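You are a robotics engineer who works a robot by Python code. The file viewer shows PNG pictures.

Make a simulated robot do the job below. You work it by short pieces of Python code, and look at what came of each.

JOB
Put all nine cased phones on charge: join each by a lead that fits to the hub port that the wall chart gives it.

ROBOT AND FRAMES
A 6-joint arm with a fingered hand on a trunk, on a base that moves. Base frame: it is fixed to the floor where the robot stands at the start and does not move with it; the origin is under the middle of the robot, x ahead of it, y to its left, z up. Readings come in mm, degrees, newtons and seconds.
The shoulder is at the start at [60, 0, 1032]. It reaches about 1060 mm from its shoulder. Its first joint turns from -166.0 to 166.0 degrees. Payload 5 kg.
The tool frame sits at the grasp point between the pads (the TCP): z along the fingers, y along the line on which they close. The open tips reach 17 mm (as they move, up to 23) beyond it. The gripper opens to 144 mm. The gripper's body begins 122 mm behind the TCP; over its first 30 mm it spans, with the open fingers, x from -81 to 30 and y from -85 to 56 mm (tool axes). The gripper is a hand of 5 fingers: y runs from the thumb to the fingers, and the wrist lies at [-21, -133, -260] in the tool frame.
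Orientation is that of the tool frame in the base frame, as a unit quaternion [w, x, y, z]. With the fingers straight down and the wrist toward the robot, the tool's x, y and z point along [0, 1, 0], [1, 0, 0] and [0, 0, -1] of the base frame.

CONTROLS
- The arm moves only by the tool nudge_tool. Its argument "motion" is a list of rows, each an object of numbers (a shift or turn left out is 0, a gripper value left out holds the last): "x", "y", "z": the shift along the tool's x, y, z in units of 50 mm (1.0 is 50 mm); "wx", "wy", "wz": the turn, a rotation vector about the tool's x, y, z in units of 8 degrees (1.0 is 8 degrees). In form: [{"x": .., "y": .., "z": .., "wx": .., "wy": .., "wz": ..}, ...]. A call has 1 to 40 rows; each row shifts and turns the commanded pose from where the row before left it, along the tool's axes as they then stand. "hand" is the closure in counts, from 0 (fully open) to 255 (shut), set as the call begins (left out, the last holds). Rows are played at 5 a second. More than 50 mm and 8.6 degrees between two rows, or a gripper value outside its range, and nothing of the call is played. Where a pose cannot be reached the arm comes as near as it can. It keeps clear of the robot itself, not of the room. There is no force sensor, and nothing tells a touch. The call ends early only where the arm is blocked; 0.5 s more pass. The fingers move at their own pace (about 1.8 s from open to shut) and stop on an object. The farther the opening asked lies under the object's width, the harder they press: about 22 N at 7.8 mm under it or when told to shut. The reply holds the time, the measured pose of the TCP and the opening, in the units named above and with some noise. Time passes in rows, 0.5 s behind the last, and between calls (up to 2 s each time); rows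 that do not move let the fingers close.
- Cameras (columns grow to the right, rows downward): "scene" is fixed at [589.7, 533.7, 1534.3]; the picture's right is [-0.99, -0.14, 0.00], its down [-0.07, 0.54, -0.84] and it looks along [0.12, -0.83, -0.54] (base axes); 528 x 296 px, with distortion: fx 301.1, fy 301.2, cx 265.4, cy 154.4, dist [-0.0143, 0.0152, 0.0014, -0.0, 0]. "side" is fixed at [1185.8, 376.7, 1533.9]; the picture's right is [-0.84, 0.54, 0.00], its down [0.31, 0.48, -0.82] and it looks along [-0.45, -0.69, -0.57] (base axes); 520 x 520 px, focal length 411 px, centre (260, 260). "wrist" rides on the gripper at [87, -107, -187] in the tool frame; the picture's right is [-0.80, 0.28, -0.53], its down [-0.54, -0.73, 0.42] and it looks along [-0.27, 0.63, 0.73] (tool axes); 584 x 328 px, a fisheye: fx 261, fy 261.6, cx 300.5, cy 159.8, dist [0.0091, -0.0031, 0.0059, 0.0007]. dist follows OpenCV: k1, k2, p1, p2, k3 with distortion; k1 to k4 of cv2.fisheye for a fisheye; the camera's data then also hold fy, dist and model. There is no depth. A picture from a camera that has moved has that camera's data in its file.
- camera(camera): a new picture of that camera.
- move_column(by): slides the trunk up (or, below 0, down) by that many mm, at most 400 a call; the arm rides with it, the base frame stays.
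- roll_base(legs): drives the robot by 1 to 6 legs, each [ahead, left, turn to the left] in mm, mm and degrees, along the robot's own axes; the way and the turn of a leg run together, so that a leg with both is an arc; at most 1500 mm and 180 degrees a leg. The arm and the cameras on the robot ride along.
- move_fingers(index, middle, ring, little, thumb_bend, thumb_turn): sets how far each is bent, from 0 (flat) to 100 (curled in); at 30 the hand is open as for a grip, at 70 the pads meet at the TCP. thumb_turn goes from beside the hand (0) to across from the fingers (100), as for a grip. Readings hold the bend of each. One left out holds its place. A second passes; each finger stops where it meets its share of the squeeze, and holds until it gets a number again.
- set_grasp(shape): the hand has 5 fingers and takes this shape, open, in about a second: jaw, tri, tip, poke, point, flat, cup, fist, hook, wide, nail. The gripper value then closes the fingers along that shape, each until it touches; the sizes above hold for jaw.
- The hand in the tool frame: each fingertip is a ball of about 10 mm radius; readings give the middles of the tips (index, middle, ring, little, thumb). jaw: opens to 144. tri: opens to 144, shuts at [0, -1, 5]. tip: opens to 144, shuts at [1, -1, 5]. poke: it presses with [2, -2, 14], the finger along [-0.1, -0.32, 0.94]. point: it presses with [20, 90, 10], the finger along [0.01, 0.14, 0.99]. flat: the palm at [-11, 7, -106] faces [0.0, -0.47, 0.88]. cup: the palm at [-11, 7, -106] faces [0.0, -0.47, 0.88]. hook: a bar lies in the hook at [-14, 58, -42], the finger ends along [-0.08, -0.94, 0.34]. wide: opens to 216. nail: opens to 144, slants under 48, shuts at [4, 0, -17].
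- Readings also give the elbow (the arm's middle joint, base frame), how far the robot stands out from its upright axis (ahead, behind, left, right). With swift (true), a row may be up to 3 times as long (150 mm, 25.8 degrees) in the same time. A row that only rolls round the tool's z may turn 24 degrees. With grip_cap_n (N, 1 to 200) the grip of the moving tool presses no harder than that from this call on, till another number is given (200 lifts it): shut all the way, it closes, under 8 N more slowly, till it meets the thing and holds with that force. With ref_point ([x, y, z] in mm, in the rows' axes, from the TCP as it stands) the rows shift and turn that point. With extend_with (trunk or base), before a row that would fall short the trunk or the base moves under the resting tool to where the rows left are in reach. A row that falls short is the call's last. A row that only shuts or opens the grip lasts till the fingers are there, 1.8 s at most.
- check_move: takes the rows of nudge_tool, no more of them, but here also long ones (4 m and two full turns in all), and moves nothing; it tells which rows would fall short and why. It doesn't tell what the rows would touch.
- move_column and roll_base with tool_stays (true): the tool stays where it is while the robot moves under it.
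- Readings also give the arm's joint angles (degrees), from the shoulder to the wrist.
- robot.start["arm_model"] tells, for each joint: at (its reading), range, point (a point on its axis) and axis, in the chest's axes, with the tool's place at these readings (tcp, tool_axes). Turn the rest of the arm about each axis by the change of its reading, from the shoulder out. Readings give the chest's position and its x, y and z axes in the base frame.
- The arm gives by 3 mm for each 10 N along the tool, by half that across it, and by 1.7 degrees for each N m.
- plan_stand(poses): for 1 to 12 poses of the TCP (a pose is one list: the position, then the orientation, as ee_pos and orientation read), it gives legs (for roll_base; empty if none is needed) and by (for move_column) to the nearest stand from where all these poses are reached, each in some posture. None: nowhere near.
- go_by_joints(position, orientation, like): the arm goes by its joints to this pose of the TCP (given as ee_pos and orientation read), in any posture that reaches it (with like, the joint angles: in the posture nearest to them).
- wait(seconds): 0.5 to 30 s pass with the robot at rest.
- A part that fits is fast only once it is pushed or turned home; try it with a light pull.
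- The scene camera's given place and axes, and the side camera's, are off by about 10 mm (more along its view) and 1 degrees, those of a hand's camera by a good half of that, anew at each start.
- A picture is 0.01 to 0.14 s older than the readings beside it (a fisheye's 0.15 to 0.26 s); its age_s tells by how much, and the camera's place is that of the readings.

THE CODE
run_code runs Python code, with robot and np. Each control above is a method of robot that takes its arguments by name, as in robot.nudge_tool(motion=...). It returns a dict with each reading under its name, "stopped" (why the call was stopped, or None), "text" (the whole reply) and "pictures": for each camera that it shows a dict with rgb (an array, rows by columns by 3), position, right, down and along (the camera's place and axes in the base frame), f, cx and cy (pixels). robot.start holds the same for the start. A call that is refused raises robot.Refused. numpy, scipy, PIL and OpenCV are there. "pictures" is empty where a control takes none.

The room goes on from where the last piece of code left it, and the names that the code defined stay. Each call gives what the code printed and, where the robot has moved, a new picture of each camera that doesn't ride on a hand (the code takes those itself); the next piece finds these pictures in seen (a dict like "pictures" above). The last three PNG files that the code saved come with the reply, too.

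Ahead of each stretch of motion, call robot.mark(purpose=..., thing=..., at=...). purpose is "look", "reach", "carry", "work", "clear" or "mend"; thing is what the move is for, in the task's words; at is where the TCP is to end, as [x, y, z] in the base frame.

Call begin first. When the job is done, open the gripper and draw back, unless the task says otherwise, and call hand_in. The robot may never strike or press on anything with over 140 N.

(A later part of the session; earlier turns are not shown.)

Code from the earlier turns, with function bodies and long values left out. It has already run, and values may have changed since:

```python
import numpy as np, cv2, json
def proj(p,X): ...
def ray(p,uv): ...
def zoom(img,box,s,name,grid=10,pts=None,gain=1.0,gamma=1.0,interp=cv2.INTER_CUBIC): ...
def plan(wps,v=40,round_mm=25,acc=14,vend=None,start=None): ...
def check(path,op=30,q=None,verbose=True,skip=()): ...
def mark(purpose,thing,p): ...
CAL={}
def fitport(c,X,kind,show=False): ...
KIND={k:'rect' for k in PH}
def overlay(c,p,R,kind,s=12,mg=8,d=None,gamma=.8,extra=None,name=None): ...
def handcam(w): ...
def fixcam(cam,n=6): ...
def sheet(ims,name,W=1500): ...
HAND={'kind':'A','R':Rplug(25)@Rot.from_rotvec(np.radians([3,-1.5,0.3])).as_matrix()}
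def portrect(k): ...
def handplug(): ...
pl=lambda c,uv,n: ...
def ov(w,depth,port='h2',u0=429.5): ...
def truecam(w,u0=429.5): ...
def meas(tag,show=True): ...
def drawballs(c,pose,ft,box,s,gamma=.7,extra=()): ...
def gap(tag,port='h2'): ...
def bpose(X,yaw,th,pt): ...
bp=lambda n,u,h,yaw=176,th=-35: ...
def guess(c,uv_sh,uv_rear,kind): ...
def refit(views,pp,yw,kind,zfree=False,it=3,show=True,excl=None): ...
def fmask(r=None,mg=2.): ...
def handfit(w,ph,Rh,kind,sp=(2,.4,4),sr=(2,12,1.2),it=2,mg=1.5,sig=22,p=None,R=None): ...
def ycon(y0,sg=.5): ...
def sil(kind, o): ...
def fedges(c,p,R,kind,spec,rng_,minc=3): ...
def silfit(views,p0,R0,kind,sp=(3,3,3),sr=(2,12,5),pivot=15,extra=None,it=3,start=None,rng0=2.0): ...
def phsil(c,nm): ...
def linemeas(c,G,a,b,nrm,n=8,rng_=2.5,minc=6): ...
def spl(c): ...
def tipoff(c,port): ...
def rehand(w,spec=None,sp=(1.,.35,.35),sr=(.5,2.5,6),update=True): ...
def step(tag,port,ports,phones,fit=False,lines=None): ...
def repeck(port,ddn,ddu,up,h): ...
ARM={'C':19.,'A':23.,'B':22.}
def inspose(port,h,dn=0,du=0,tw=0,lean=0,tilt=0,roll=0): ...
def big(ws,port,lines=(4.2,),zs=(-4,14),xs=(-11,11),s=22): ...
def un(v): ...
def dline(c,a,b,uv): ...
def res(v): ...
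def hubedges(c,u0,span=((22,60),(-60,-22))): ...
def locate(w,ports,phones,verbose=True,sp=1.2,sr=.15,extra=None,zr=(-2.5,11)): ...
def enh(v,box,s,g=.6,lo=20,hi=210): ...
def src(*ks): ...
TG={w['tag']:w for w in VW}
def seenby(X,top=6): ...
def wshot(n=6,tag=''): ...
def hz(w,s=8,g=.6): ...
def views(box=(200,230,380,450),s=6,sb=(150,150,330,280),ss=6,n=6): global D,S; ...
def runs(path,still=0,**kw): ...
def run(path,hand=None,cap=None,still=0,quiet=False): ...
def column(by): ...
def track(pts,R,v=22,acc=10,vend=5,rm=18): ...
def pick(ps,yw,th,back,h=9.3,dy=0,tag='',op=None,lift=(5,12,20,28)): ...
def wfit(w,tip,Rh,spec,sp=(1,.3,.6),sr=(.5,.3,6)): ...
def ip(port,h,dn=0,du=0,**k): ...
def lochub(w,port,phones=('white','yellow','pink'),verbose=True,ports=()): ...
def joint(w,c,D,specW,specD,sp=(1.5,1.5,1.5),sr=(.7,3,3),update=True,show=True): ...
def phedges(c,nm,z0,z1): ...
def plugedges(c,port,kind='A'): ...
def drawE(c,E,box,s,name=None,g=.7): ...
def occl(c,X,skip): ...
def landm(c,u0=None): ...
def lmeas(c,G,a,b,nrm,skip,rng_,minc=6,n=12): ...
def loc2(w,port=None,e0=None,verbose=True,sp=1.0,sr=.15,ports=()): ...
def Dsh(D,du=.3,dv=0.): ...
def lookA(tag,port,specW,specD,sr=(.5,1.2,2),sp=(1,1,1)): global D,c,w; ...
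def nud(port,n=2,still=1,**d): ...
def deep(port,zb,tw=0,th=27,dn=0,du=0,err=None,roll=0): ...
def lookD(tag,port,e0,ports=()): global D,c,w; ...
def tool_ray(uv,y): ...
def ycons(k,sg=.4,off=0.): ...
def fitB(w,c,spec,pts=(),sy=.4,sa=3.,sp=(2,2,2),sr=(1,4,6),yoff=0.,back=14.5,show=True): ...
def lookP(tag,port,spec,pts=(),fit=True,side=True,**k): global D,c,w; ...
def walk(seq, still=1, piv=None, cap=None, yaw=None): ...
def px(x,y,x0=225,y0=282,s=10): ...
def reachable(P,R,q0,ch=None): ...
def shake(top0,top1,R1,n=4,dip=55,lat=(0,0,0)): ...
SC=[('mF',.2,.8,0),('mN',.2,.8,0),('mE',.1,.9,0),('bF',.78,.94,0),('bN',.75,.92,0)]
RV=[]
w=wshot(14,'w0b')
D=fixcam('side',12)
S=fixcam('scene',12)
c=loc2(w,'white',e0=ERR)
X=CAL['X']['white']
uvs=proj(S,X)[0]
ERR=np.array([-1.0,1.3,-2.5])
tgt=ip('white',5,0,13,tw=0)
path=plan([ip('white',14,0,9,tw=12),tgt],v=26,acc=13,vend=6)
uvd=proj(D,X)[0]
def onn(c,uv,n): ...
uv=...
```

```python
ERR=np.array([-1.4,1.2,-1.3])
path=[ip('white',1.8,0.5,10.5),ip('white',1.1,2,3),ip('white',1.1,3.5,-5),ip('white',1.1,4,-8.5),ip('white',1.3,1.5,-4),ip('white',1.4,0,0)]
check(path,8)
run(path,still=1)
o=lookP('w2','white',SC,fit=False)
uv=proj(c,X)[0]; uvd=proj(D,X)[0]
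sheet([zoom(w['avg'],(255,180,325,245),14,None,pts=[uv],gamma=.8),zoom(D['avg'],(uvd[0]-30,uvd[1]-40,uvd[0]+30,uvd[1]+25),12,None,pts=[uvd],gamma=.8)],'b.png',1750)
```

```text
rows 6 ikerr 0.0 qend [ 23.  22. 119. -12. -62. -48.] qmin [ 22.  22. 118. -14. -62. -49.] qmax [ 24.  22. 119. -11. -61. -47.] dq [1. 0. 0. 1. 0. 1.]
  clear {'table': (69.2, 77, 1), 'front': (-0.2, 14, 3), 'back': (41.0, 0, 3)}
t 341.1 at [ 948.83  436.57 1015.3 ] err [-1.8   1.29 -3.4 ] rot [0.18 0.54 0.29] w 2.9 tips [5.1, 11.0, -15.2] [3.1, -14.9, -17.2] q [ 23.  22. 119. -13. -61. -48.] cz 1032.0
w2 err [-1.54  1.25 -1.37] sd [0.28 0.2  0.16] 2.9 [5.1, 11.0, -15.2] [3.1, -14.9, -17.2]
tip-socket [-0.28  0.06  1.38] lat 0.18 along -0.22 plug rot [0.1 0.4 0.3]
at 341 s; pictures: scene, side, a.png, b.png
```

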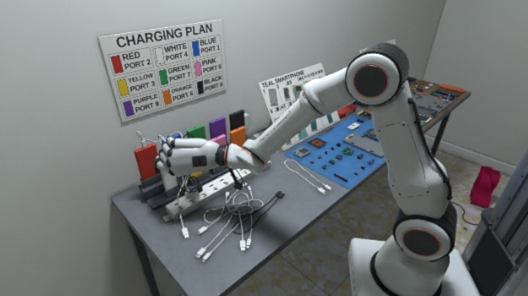

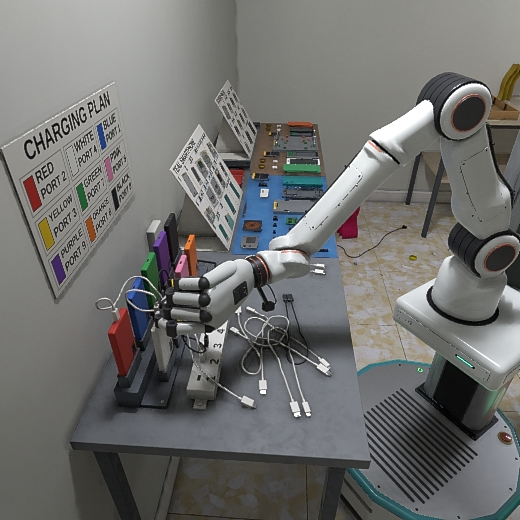

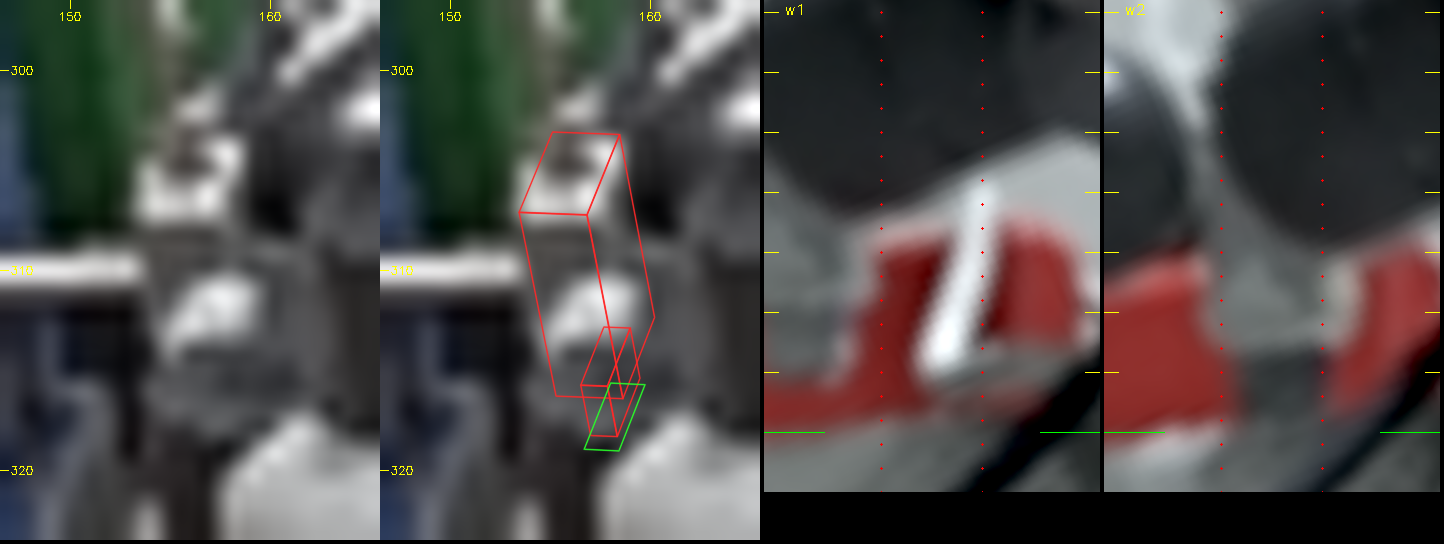

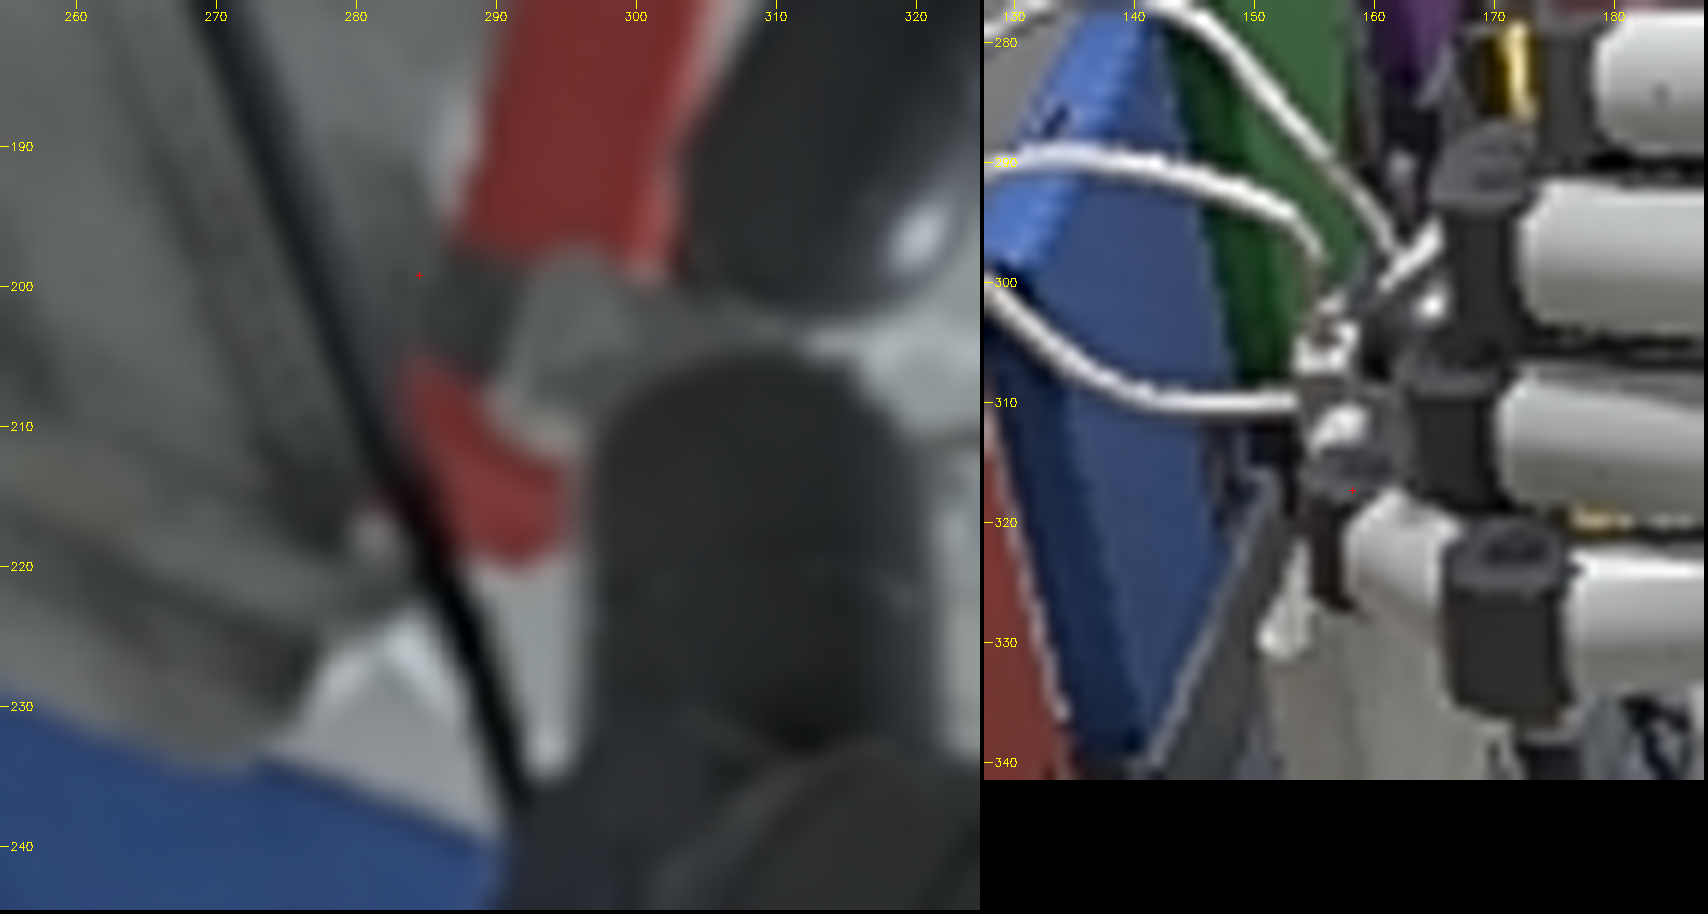

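```python
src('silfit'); 
H0=dict(HAND)
im=fitB(w,c,[('mF',0.15,0.85,0),('mN',0.2,0.9,0),('bF',0.72,0.94,0),('bN',0.72,0.92,0)],back=12.5,sp=(.5,2,2),sr=(1,3,5))
o=tipoff(c,'white')
P_,Rr=c['pose']; ph,Rh=handplug()
sheet([im,overlay(D,P_+Rr@ph,Rr@Rh,'C',s=20,mg=6,extra=[portrect('white')]),hz(TG['w1'],10,.7),hz(TG['w0b'],10,.7)],'a.png',1750)
```

```text
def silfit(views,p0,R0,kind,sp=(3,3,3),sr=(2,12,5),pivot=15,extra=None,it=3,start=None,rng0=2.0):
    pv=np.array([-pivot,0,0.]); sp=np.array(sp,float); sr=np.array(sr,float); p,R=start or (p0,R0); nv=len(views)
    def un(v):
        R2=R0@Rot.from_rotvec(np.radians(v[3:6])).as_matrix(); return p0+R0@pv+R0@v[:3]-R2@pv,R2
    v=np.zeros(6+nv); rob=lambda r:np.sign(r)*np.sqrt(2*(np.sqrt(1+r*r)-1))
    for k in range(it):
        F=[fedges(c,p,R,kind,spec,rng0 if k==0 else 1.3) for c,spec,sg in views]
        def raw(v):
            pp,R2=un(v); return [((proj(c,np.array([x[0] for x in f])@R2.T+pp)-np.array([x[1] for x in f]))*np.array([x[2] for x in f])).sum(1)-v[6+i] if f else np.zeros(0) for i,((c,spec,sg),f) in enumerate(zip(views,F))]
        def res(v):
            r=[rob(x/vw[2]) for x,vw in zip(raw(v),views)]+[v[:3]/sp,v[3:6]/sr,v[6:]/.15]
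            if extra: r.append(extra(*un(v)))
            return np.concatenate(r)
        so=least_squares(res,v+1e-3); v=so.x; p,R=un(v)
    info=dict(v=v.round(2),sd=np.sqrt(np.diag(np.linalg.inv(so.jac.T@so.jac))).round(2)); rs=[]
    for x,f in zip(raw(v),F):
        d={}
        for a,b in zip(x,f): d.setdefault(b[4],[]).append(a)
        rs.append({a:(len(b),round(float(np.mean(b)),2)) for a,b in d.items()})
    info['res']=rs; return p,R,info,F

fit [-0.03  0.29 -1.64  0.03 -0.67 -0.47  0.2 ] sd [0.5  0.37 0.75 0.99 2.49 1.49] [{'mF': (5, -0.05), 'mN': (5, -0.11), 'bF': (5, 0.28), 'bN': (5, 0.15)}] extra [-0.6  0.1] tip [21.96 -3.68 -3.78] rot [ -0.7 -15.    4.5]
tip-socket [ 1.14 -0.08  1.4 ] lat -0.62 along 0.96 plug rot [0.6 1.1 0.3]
at 341 s; pictures: a.png
```

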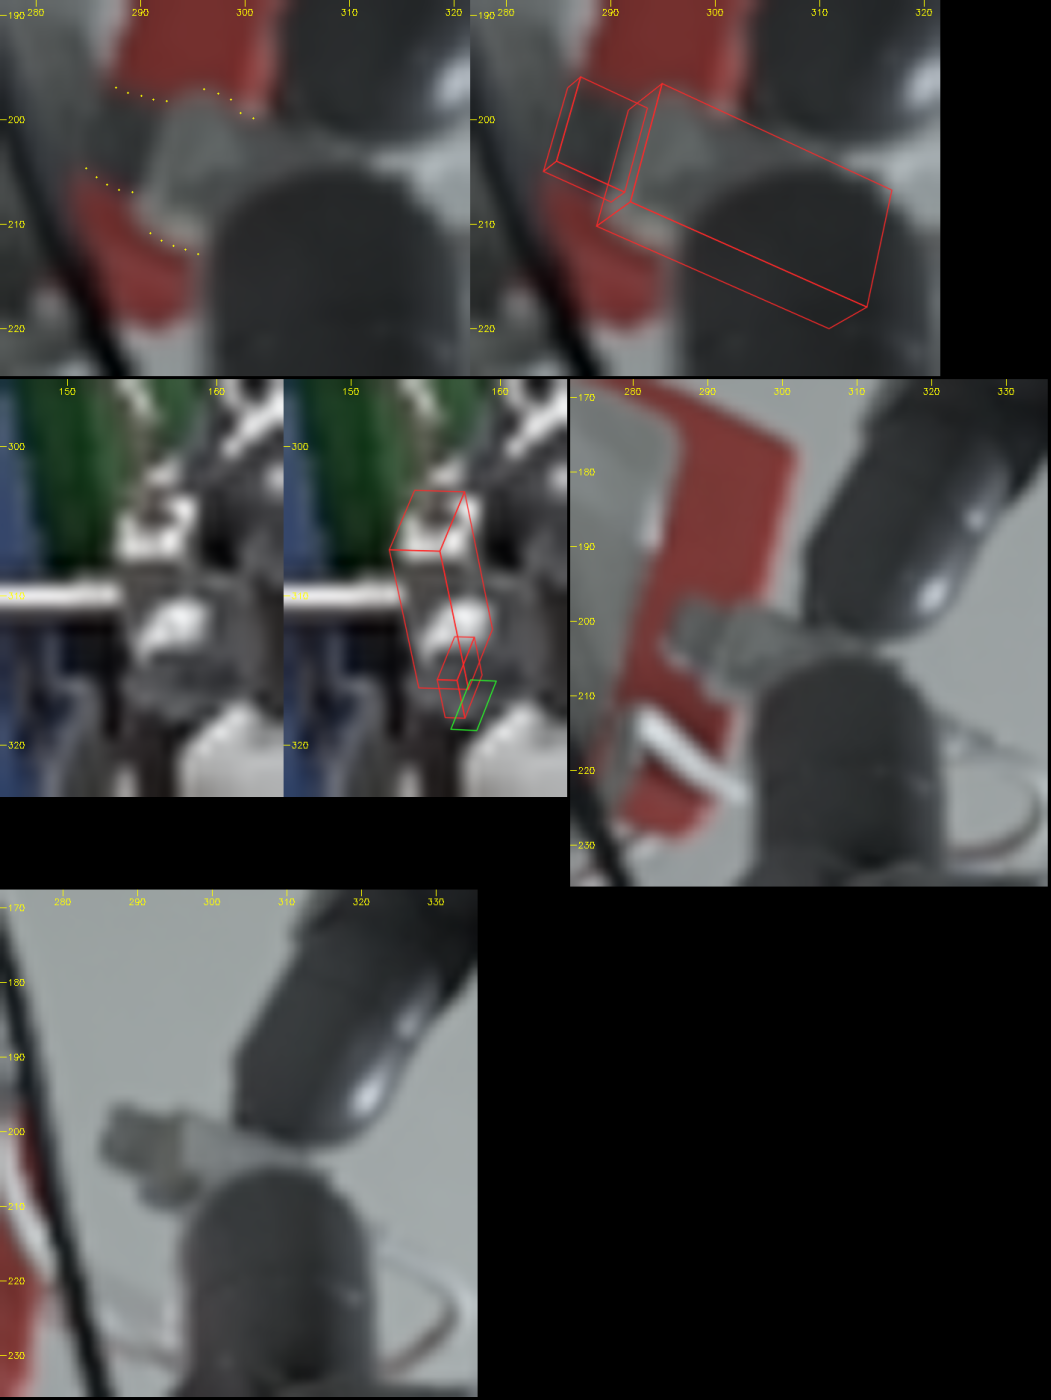

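```python
ims=[]
HAND.update(H0); ph,Rh=handplug()
for t in ['w0b','w1','w2']:
    hc=handcam(TG[t]); g=dict(hc); a=hc['avg']; 
    lum=a@np.array([.299,.587,.114]); g['avg']=np.clip((np.repeat(lum[...,None],3,2)-35)*2.2,0,255)
    ims.append(overlay(g,ph,Rh,'C',s=16,mg=5,gamma=.9))
sheet(ims,'a.png',1500)
for t in ['w0b','w1']:
    HAND.update(H0); ww=TG[t]; fitB(ww,c,SC,back=12.5,sp=(1,2,2),sr=(1,3,5)); tipoff(c,'white')
HAND.update(H0)
```

```text
fit [-0.16 -0.19 -0.46  0.03  0.56 -0.48  0.03] sd [0.3  0.35 0.71 0.98 2.37 1.39] [{'mF': (4, 0.0), 'mN': (4, -0.07), 'mE': (4, 0.0), 'bF': (4, -0.0), 'bN': (4, 0.11)}] extra [-0.2  0.1] tip [21.95 -3.18 -4.55] rot [ -0.8 -13.8   4.4]
tip-socket [0.37 0.41 1.54] lat 0.18 along 0.52 plug rot [ 0.6 -0.2  0.3]
fit [-0.08  0.21 -1.18  0.27 -0.39 -2.67 -0.05] sd [0.31 0.35 0.75 0.99 2.45 1.53] [{'mF': (4, -0.24), 'mN': (4, -0.27), 'mE': (4, 0.12), 'bF': (4, 0.17), 'bN': (3, 0.72)}] extra [-0.3  0.8] tip [22.   -2.86 -4.14] rot [ -0.2 -14.7   2.3]
tip-socket [0.78 0.73 1.47] lat 0.27 along 1.03 plug rot [2.8 0.8 0. ]
at 341 s; pictures: a.png
```

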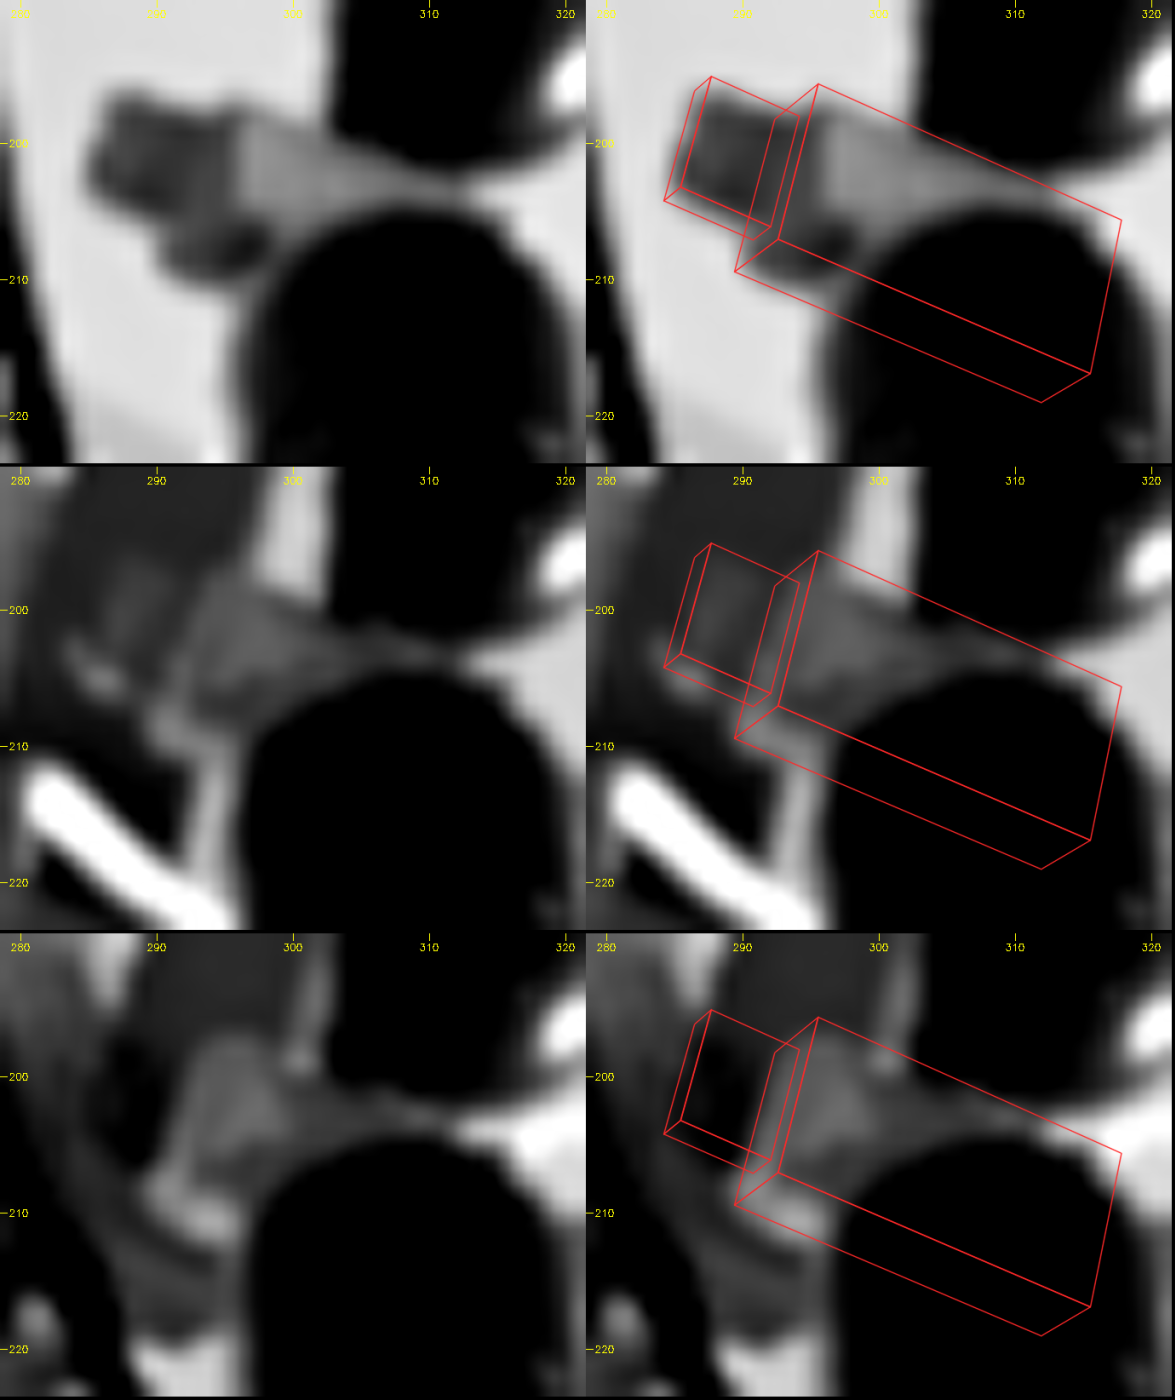

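```python
HAND.update(H0); HAND['tip']=HAND['tip']+np.array([0,-.4,.7]); tipoff(c,'white')
ERR=np.array([-1.54,1.25,-1.37])
mark('work','lead 7 phone plug into the white phone',ip('white',-6.5)[0])
run([ip('white',.6),ip('white',-1),ip('white',-2.7)],still=1)
o=lookP('w3','white',SC,fit=False)
sheet([hz(TG['w2'],12,.7),hz(TG['w3'],12,.7)],'b.png',1750)
```

```text
tip-socket [ 0.41 -0.34  1.27] lat -0.5 along 0.2 plug rot [0.1 0.4 0.3]
t 342.6 at [ 948.3   437.43 1013.6 ] err [-1.77  1.79 -1.18] rot [0.16 0.36 0.36] w 2.5 tips [5.1, 11.0, -15.2] [3.3, -13.9, -16.7] q [ 23.  22. 119. -12. -62. -48.] cz 1032.1
w3 err [-1.24  1.43  0.3 ] sd [0.27 0.19 0.16] 2.5 [5.1, 11.0, -15.2] [3.3, -13.9, -16.7]
tip-socket [ 0.2   0.2  -1.01] lat 0.08 along 0.27 plug rot [0.1 0.3 0.3]
at 343 s; pictures: scene, side, a.png, b.png
```

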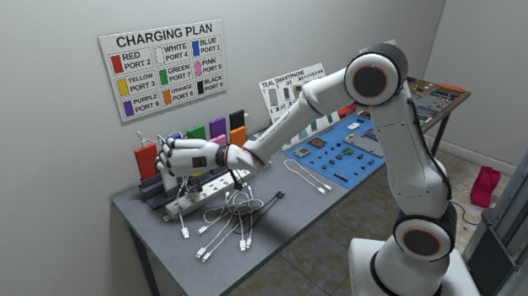

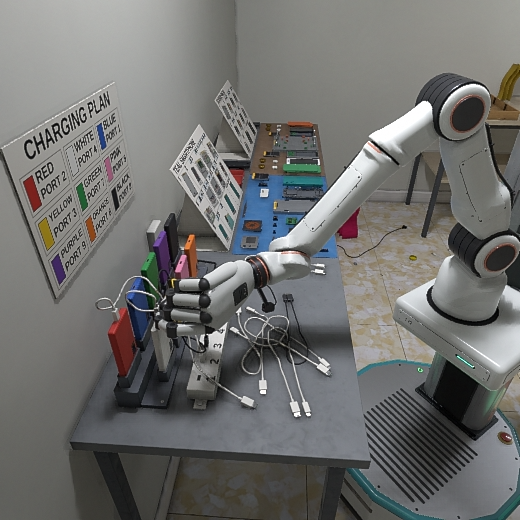

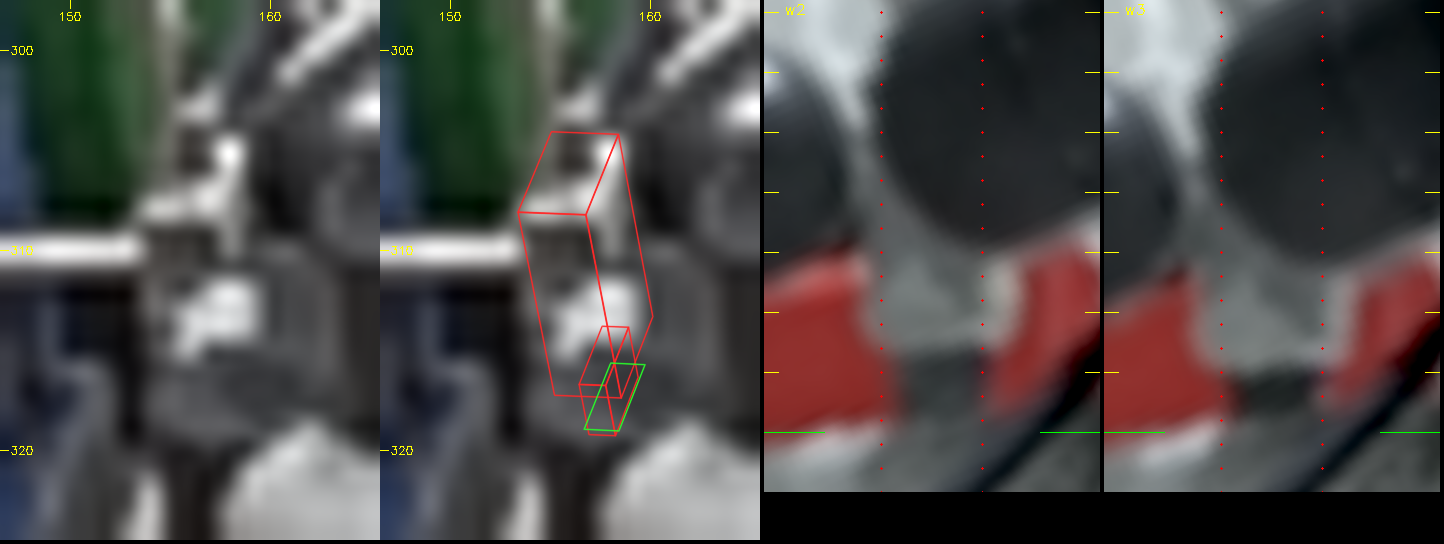

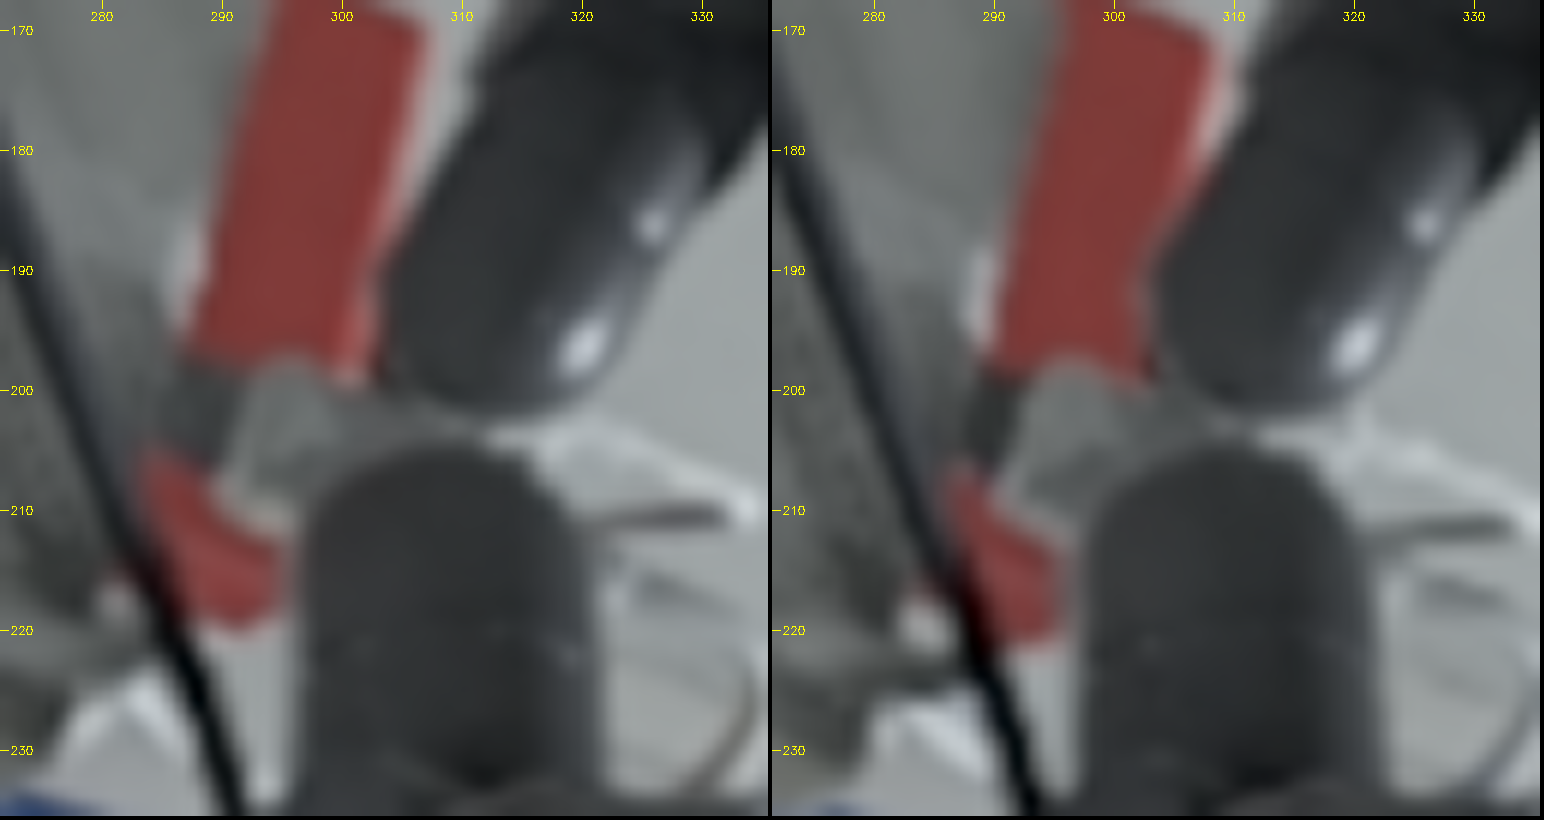

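```python
walk([(-.6,4),(-1.2,7),(-1.6,0),(-2.0,-7),(-2.3,0)],still=1)
o=lookP('w4','white',SC,fit=False)
sheet([hz(TG['w3'],12,.7),hz(TG['w4'],12,.7)],'b.png',1750)
```

```text
w4 err [-0.38  0.43  1.36] sd [0.3  0.21 0.16] 1.4 [5.1, 11.0, -15.2] [2.1, -14.2, -17.6]
tip-socket [ 1.09 -0.77 -2.26] lat -1.19 along 0.6 plug rot [-0.   0.1 -0.5]
at 344 s; pictures: scene, side, a.png, b.png
```

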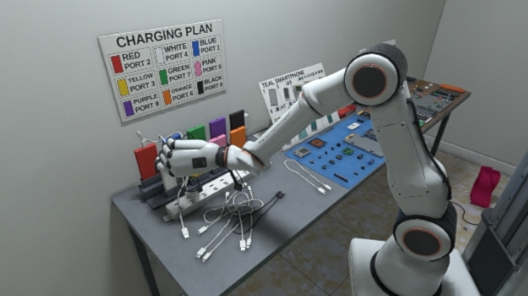

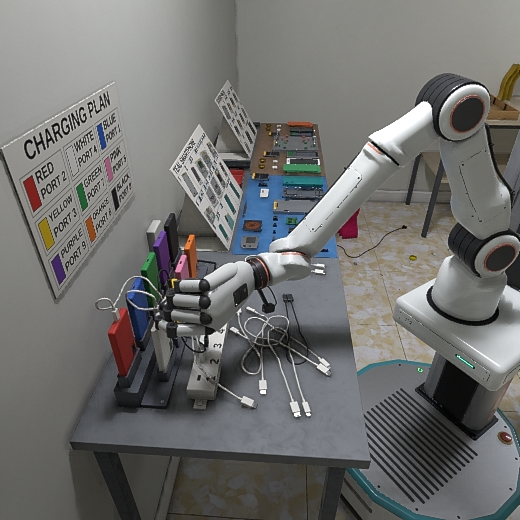

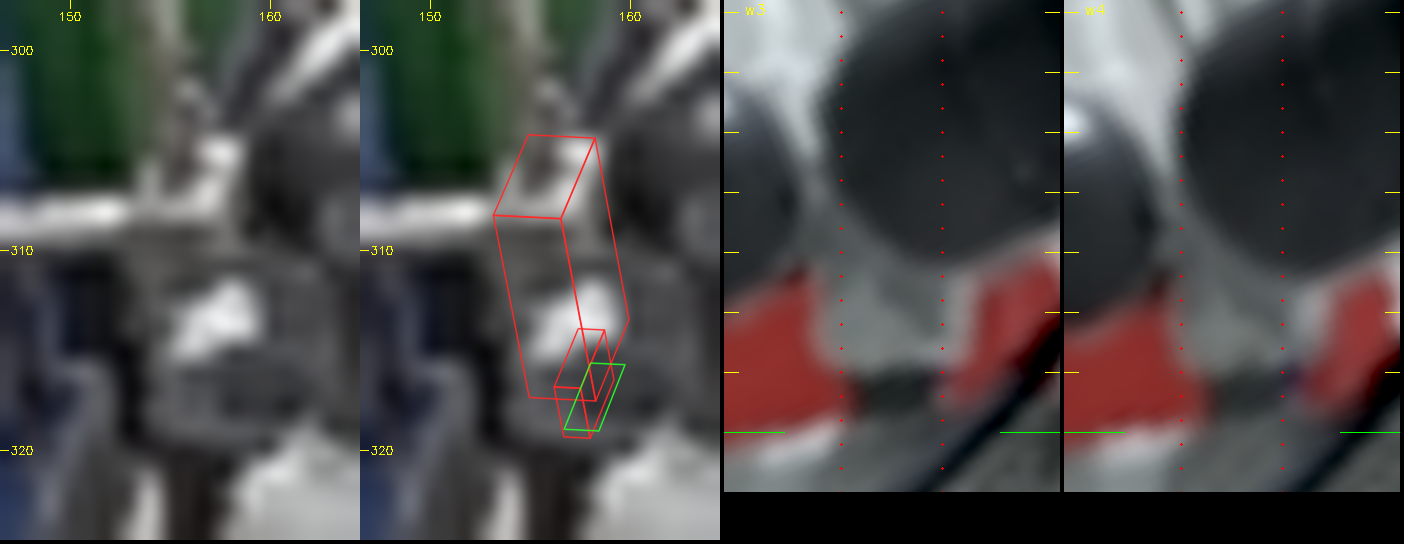

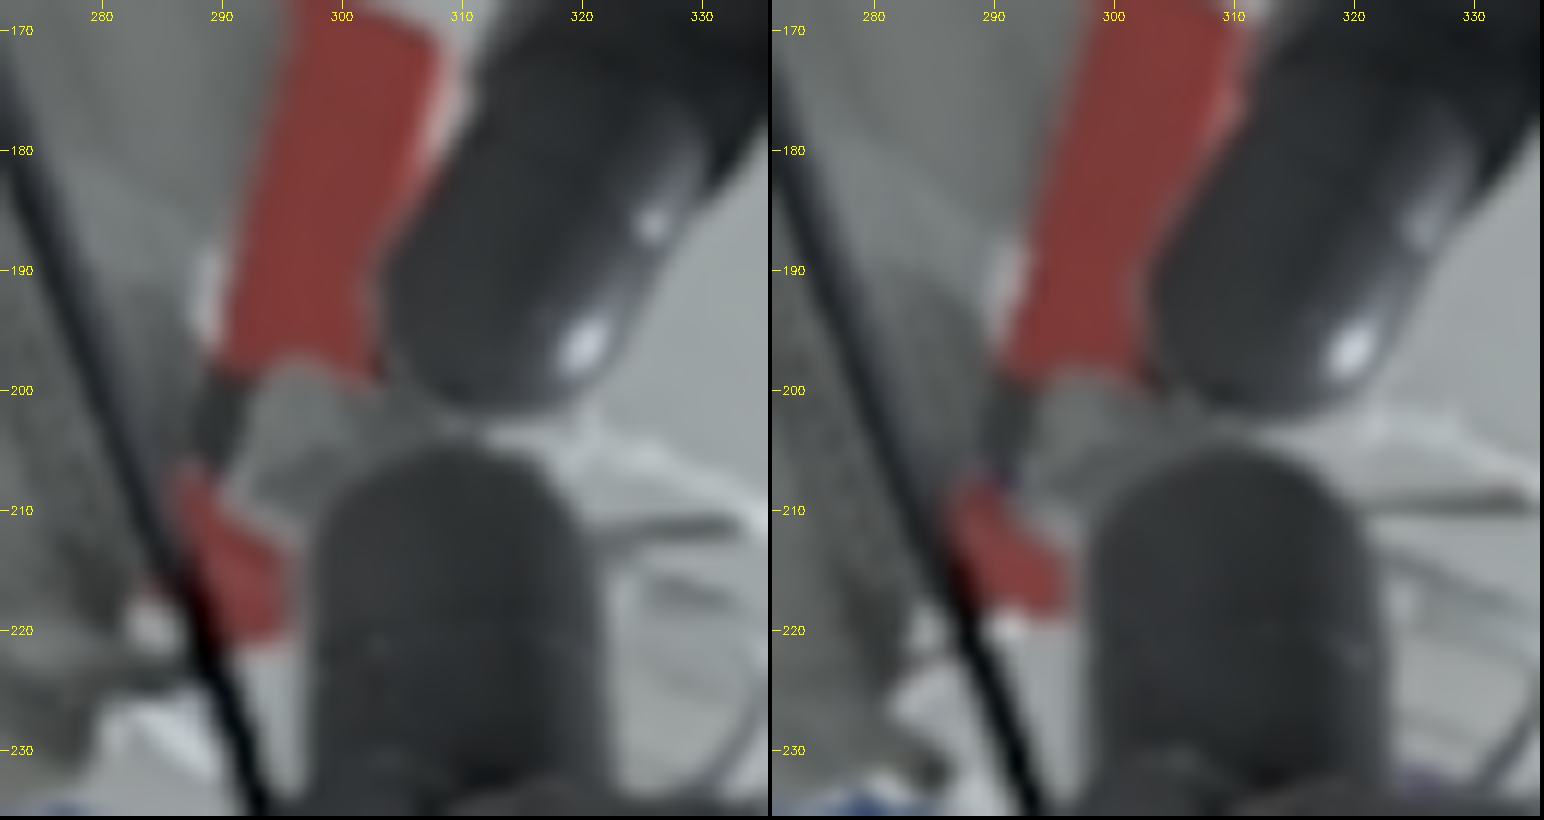

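```python
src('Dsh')
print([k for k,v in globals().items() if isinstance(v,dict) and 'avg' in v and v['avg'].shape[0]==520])
for k in ['blue','green','purple','pink','orange']:
    f=fitport(D,CAL['X'][k],KIND[k])
    if f: print(k,(f['uv']-proj(D,CAL['X'][k])[0]).round(2),f['size'].round(1),round(f['con'],1))
print(D['position'],[t for t in TG if t.startswith('r')])
```

```text
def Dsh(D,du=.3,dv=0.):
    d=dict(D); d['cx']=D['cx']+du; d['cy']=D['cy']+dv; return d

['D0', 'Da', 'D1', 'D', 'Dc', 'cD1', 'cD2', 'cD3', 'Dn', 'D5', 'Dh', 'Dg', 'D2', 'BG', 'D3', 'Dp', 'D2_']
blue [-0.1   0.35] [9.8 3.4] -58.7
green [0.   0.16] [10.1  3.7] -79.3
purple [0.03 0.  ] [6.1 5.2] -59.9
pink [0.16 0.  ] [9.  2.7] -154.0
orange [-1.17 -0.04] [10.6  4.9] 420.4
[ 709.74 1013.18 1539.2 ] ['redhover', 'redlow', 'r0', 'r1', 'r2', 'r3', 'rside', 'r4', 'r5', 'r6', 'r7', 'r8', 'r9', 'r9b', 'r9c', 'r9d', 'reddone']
at 344 s; pictures: none, as the robot has not moved
```

```python
ims=[]
for nm in ['D1','D5','Dh','D2','D3','Dp']:
    d=dict(D); d['avg']=globals()[nm]['avg']; f=fitport(d,X,'rect')
    print(nm,(f['uv']-proj(D,X)[0]).round(2),(f['X']-X).round(2),f['size'].round(1),round(f['con'],1))
    im=zoom(d['avg'],(146,300,170,334),16,None,gamma=1.0)
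    cv2.polylines(im,[np.round(((proj(D,portrect('white'))-[146,300]+.5)*16-.5)*16).astype(np.int32)],True,(40,255,40),1,cv2.LINE_AA,4); ims.append(im)
sheet(ims,'a.png',1600)
```

```text
D1 [0.07 0.14] [-0.25  0.38  0.  ] [8.7 2.2] -195.7
D5 [0.07 0.14] [-0.24  0.38  0.  ] [9.  2.5] -192.8
Dh [0.07 0.14] [-0.24  0.38  0.  ] [9.  2.6] -192.7
D2 [0.08 3.12] [-2.47  8.62  0.  ] [8.  3.3] 11791.5
D3 [ 2.16 -1.63] [-2.98 -4.82  0.  ] [11.4  9.9] 76.8
Dp [0.07 0.14] [-0.25  0.37  0.  ] [8.8 2.3] -193.0
at 344 s; pictures: a.png
```

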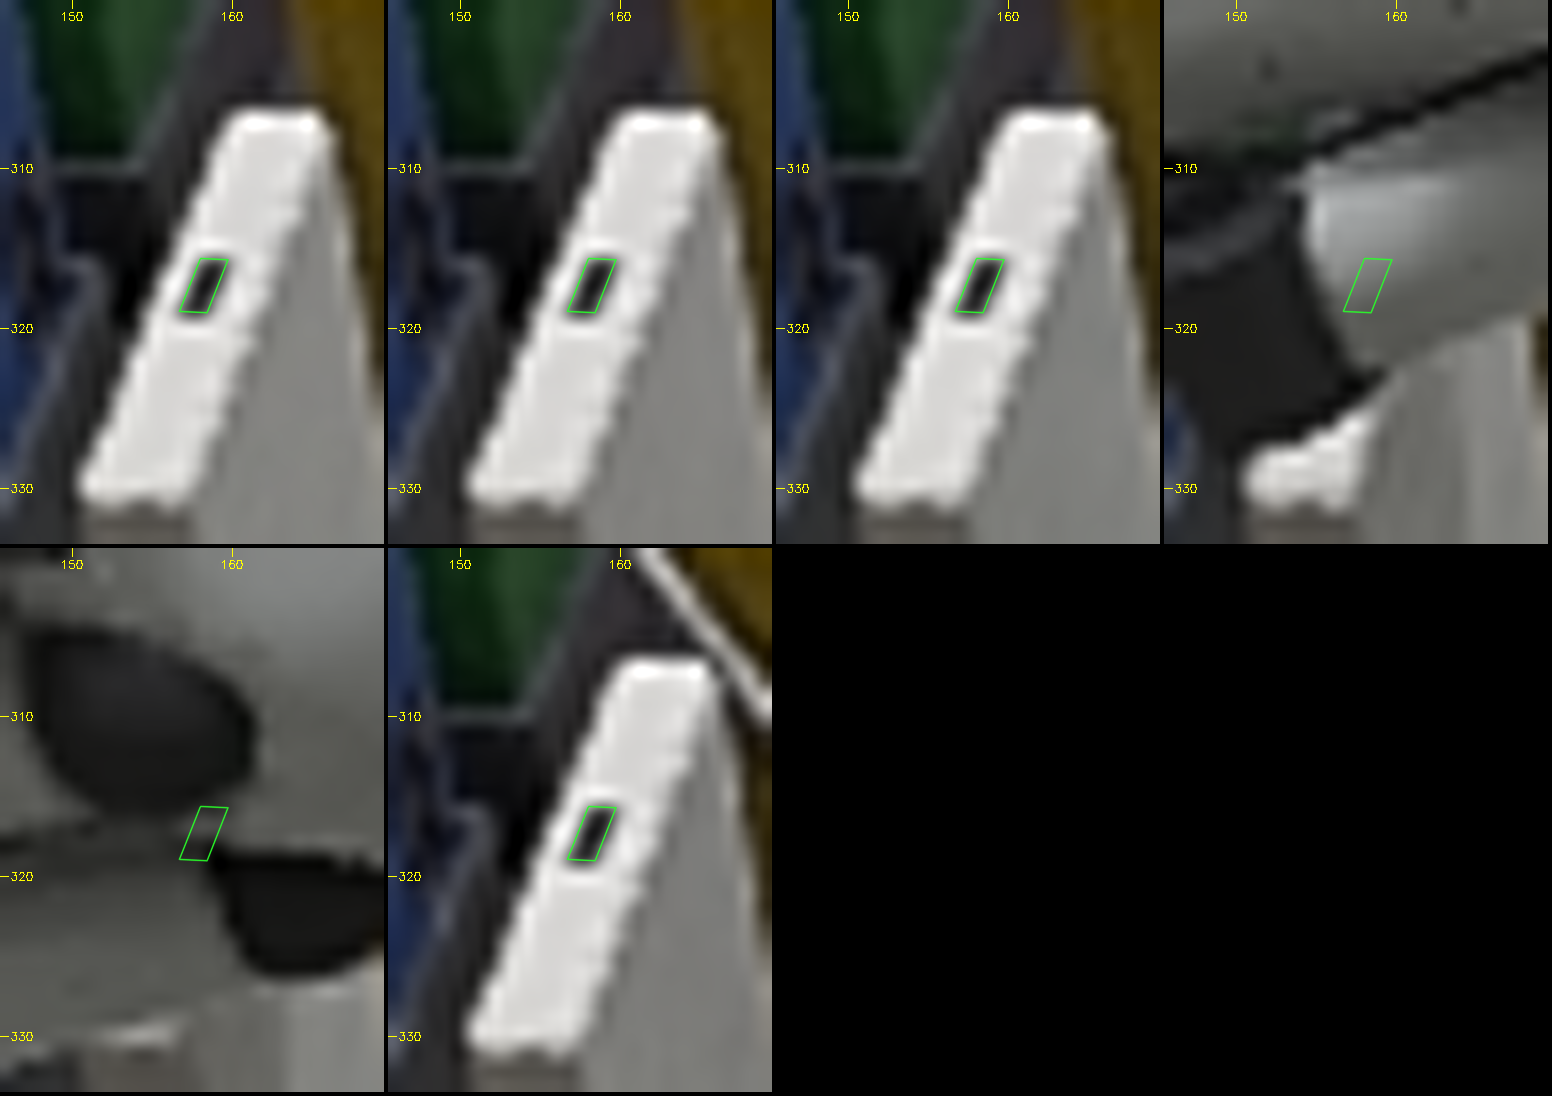

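```python
CAL['X']['white']=X=CAL['X']['white']+np.array([-.15,.2,0])
mark('mend','lead 7 phone plug into the white phone',ip('white',-1)[0])
ERR=np.array([-1.2,1.1,-1.6])
run([ip('white',-1.5,-.3,.2),ip('white',1.2,-1,0)],still=1)
o=lookP('w5','white',SC,fit=False)
sheet([hz(TG['w2'],12,.7),hz(TG['w5'],12,.7)],'b.png',1750)
```

```text
t 345.0 at [ 947.53  435.96 1017.2 ] err [-1.05 -0.02 -1.71] rot [-0.05  0.46  0.22] w 2.2 tips [5.1, 11.0, -15.2] [2.8, -15.5, -16.9] q [ 23.  22. 119. -12. -61. -48.] cz 1032.0
w5 err [-1.27  0.48 -1.98] sd [0.26 0.2  0.16] 2.2 [5.1, 11.0, -15.2] [2.8, -15.5, -16.9]
tip-socket [-1.19 -0.67  0.87] lat -0.02 along -1.37 plug rot [-0.1  0.3  0.2]
at 345 s; pictures: scene, side, a.png, b.png
```

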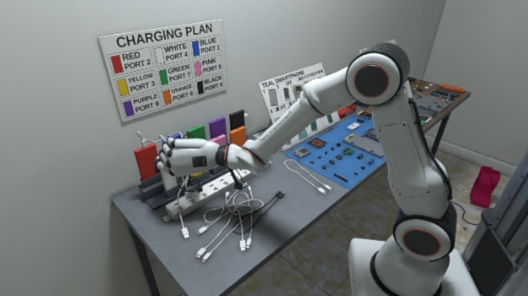

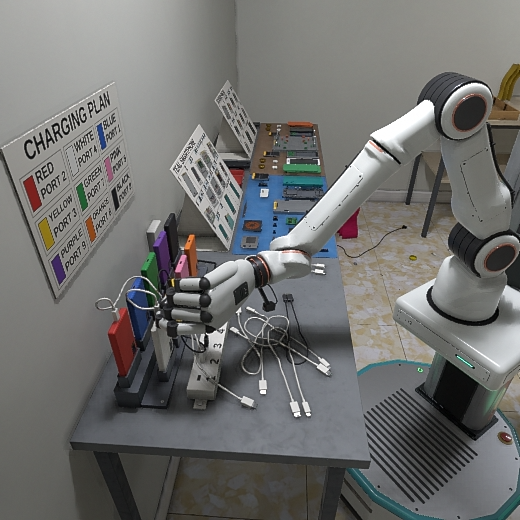

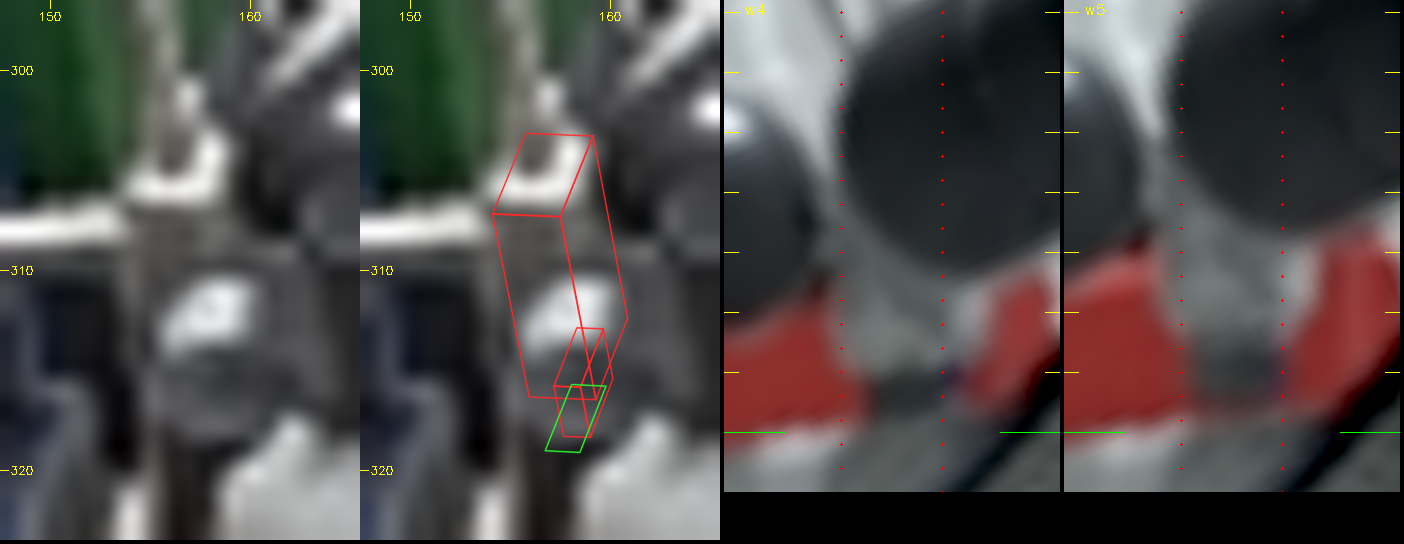

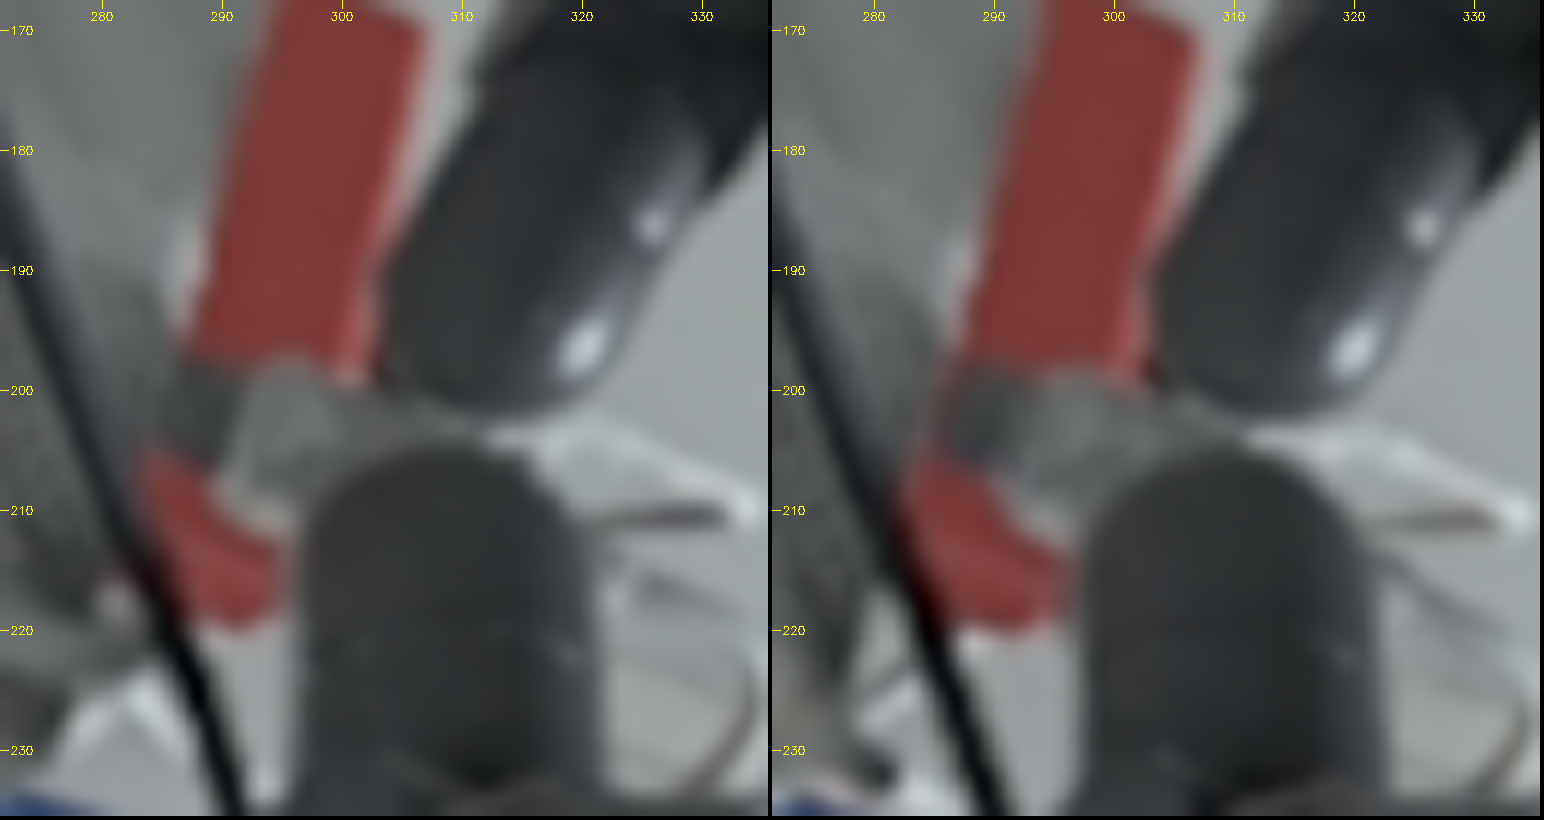

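```python
P_,Rr=c['pose']; HAND['tip']=Rr.T@(X+[-.8,-.65,2.2]-P_); print(HAND['tip']); ARM['C']=17.5
ERR=np.array([-1.4,.5,-1.5])
run([ip('white',1.0),ip('white',-.6),ip('white',-1.8)],still=1)
o=lookP('w6','white',SC,fit=False)
sheet([hz(TG['w5'],12,.7),hz(TG['w6'],12,.7)],'b.png',1750)
```

```text
[20.78 -3.81 -4.23]
t 346.3 at [ 948.27  436.65 1012.3 ] err [-1.13  0.08 -2.17] rot [-0.09  0.29  0.14] w 1.1 tips [5.1, 11.0, -15.2] [2.3, -14.7, -17.1] q [ 23.  22. 119. -12. -62. -48.] cz 1032.1
w6 err [-1.39  0.56 -0.35] sd [0.27 0.2  0.16] 1.1 [5.1, 11.0, -15.2] [2.3, -14.7, -17.1]
tip-socket [-0.07  0.02 -0.62] lat 0.05 along -0.05 plug rot [-0.1  0.2  0.2]
at 346 s; pictures: scene, side, a.png, b.png
```

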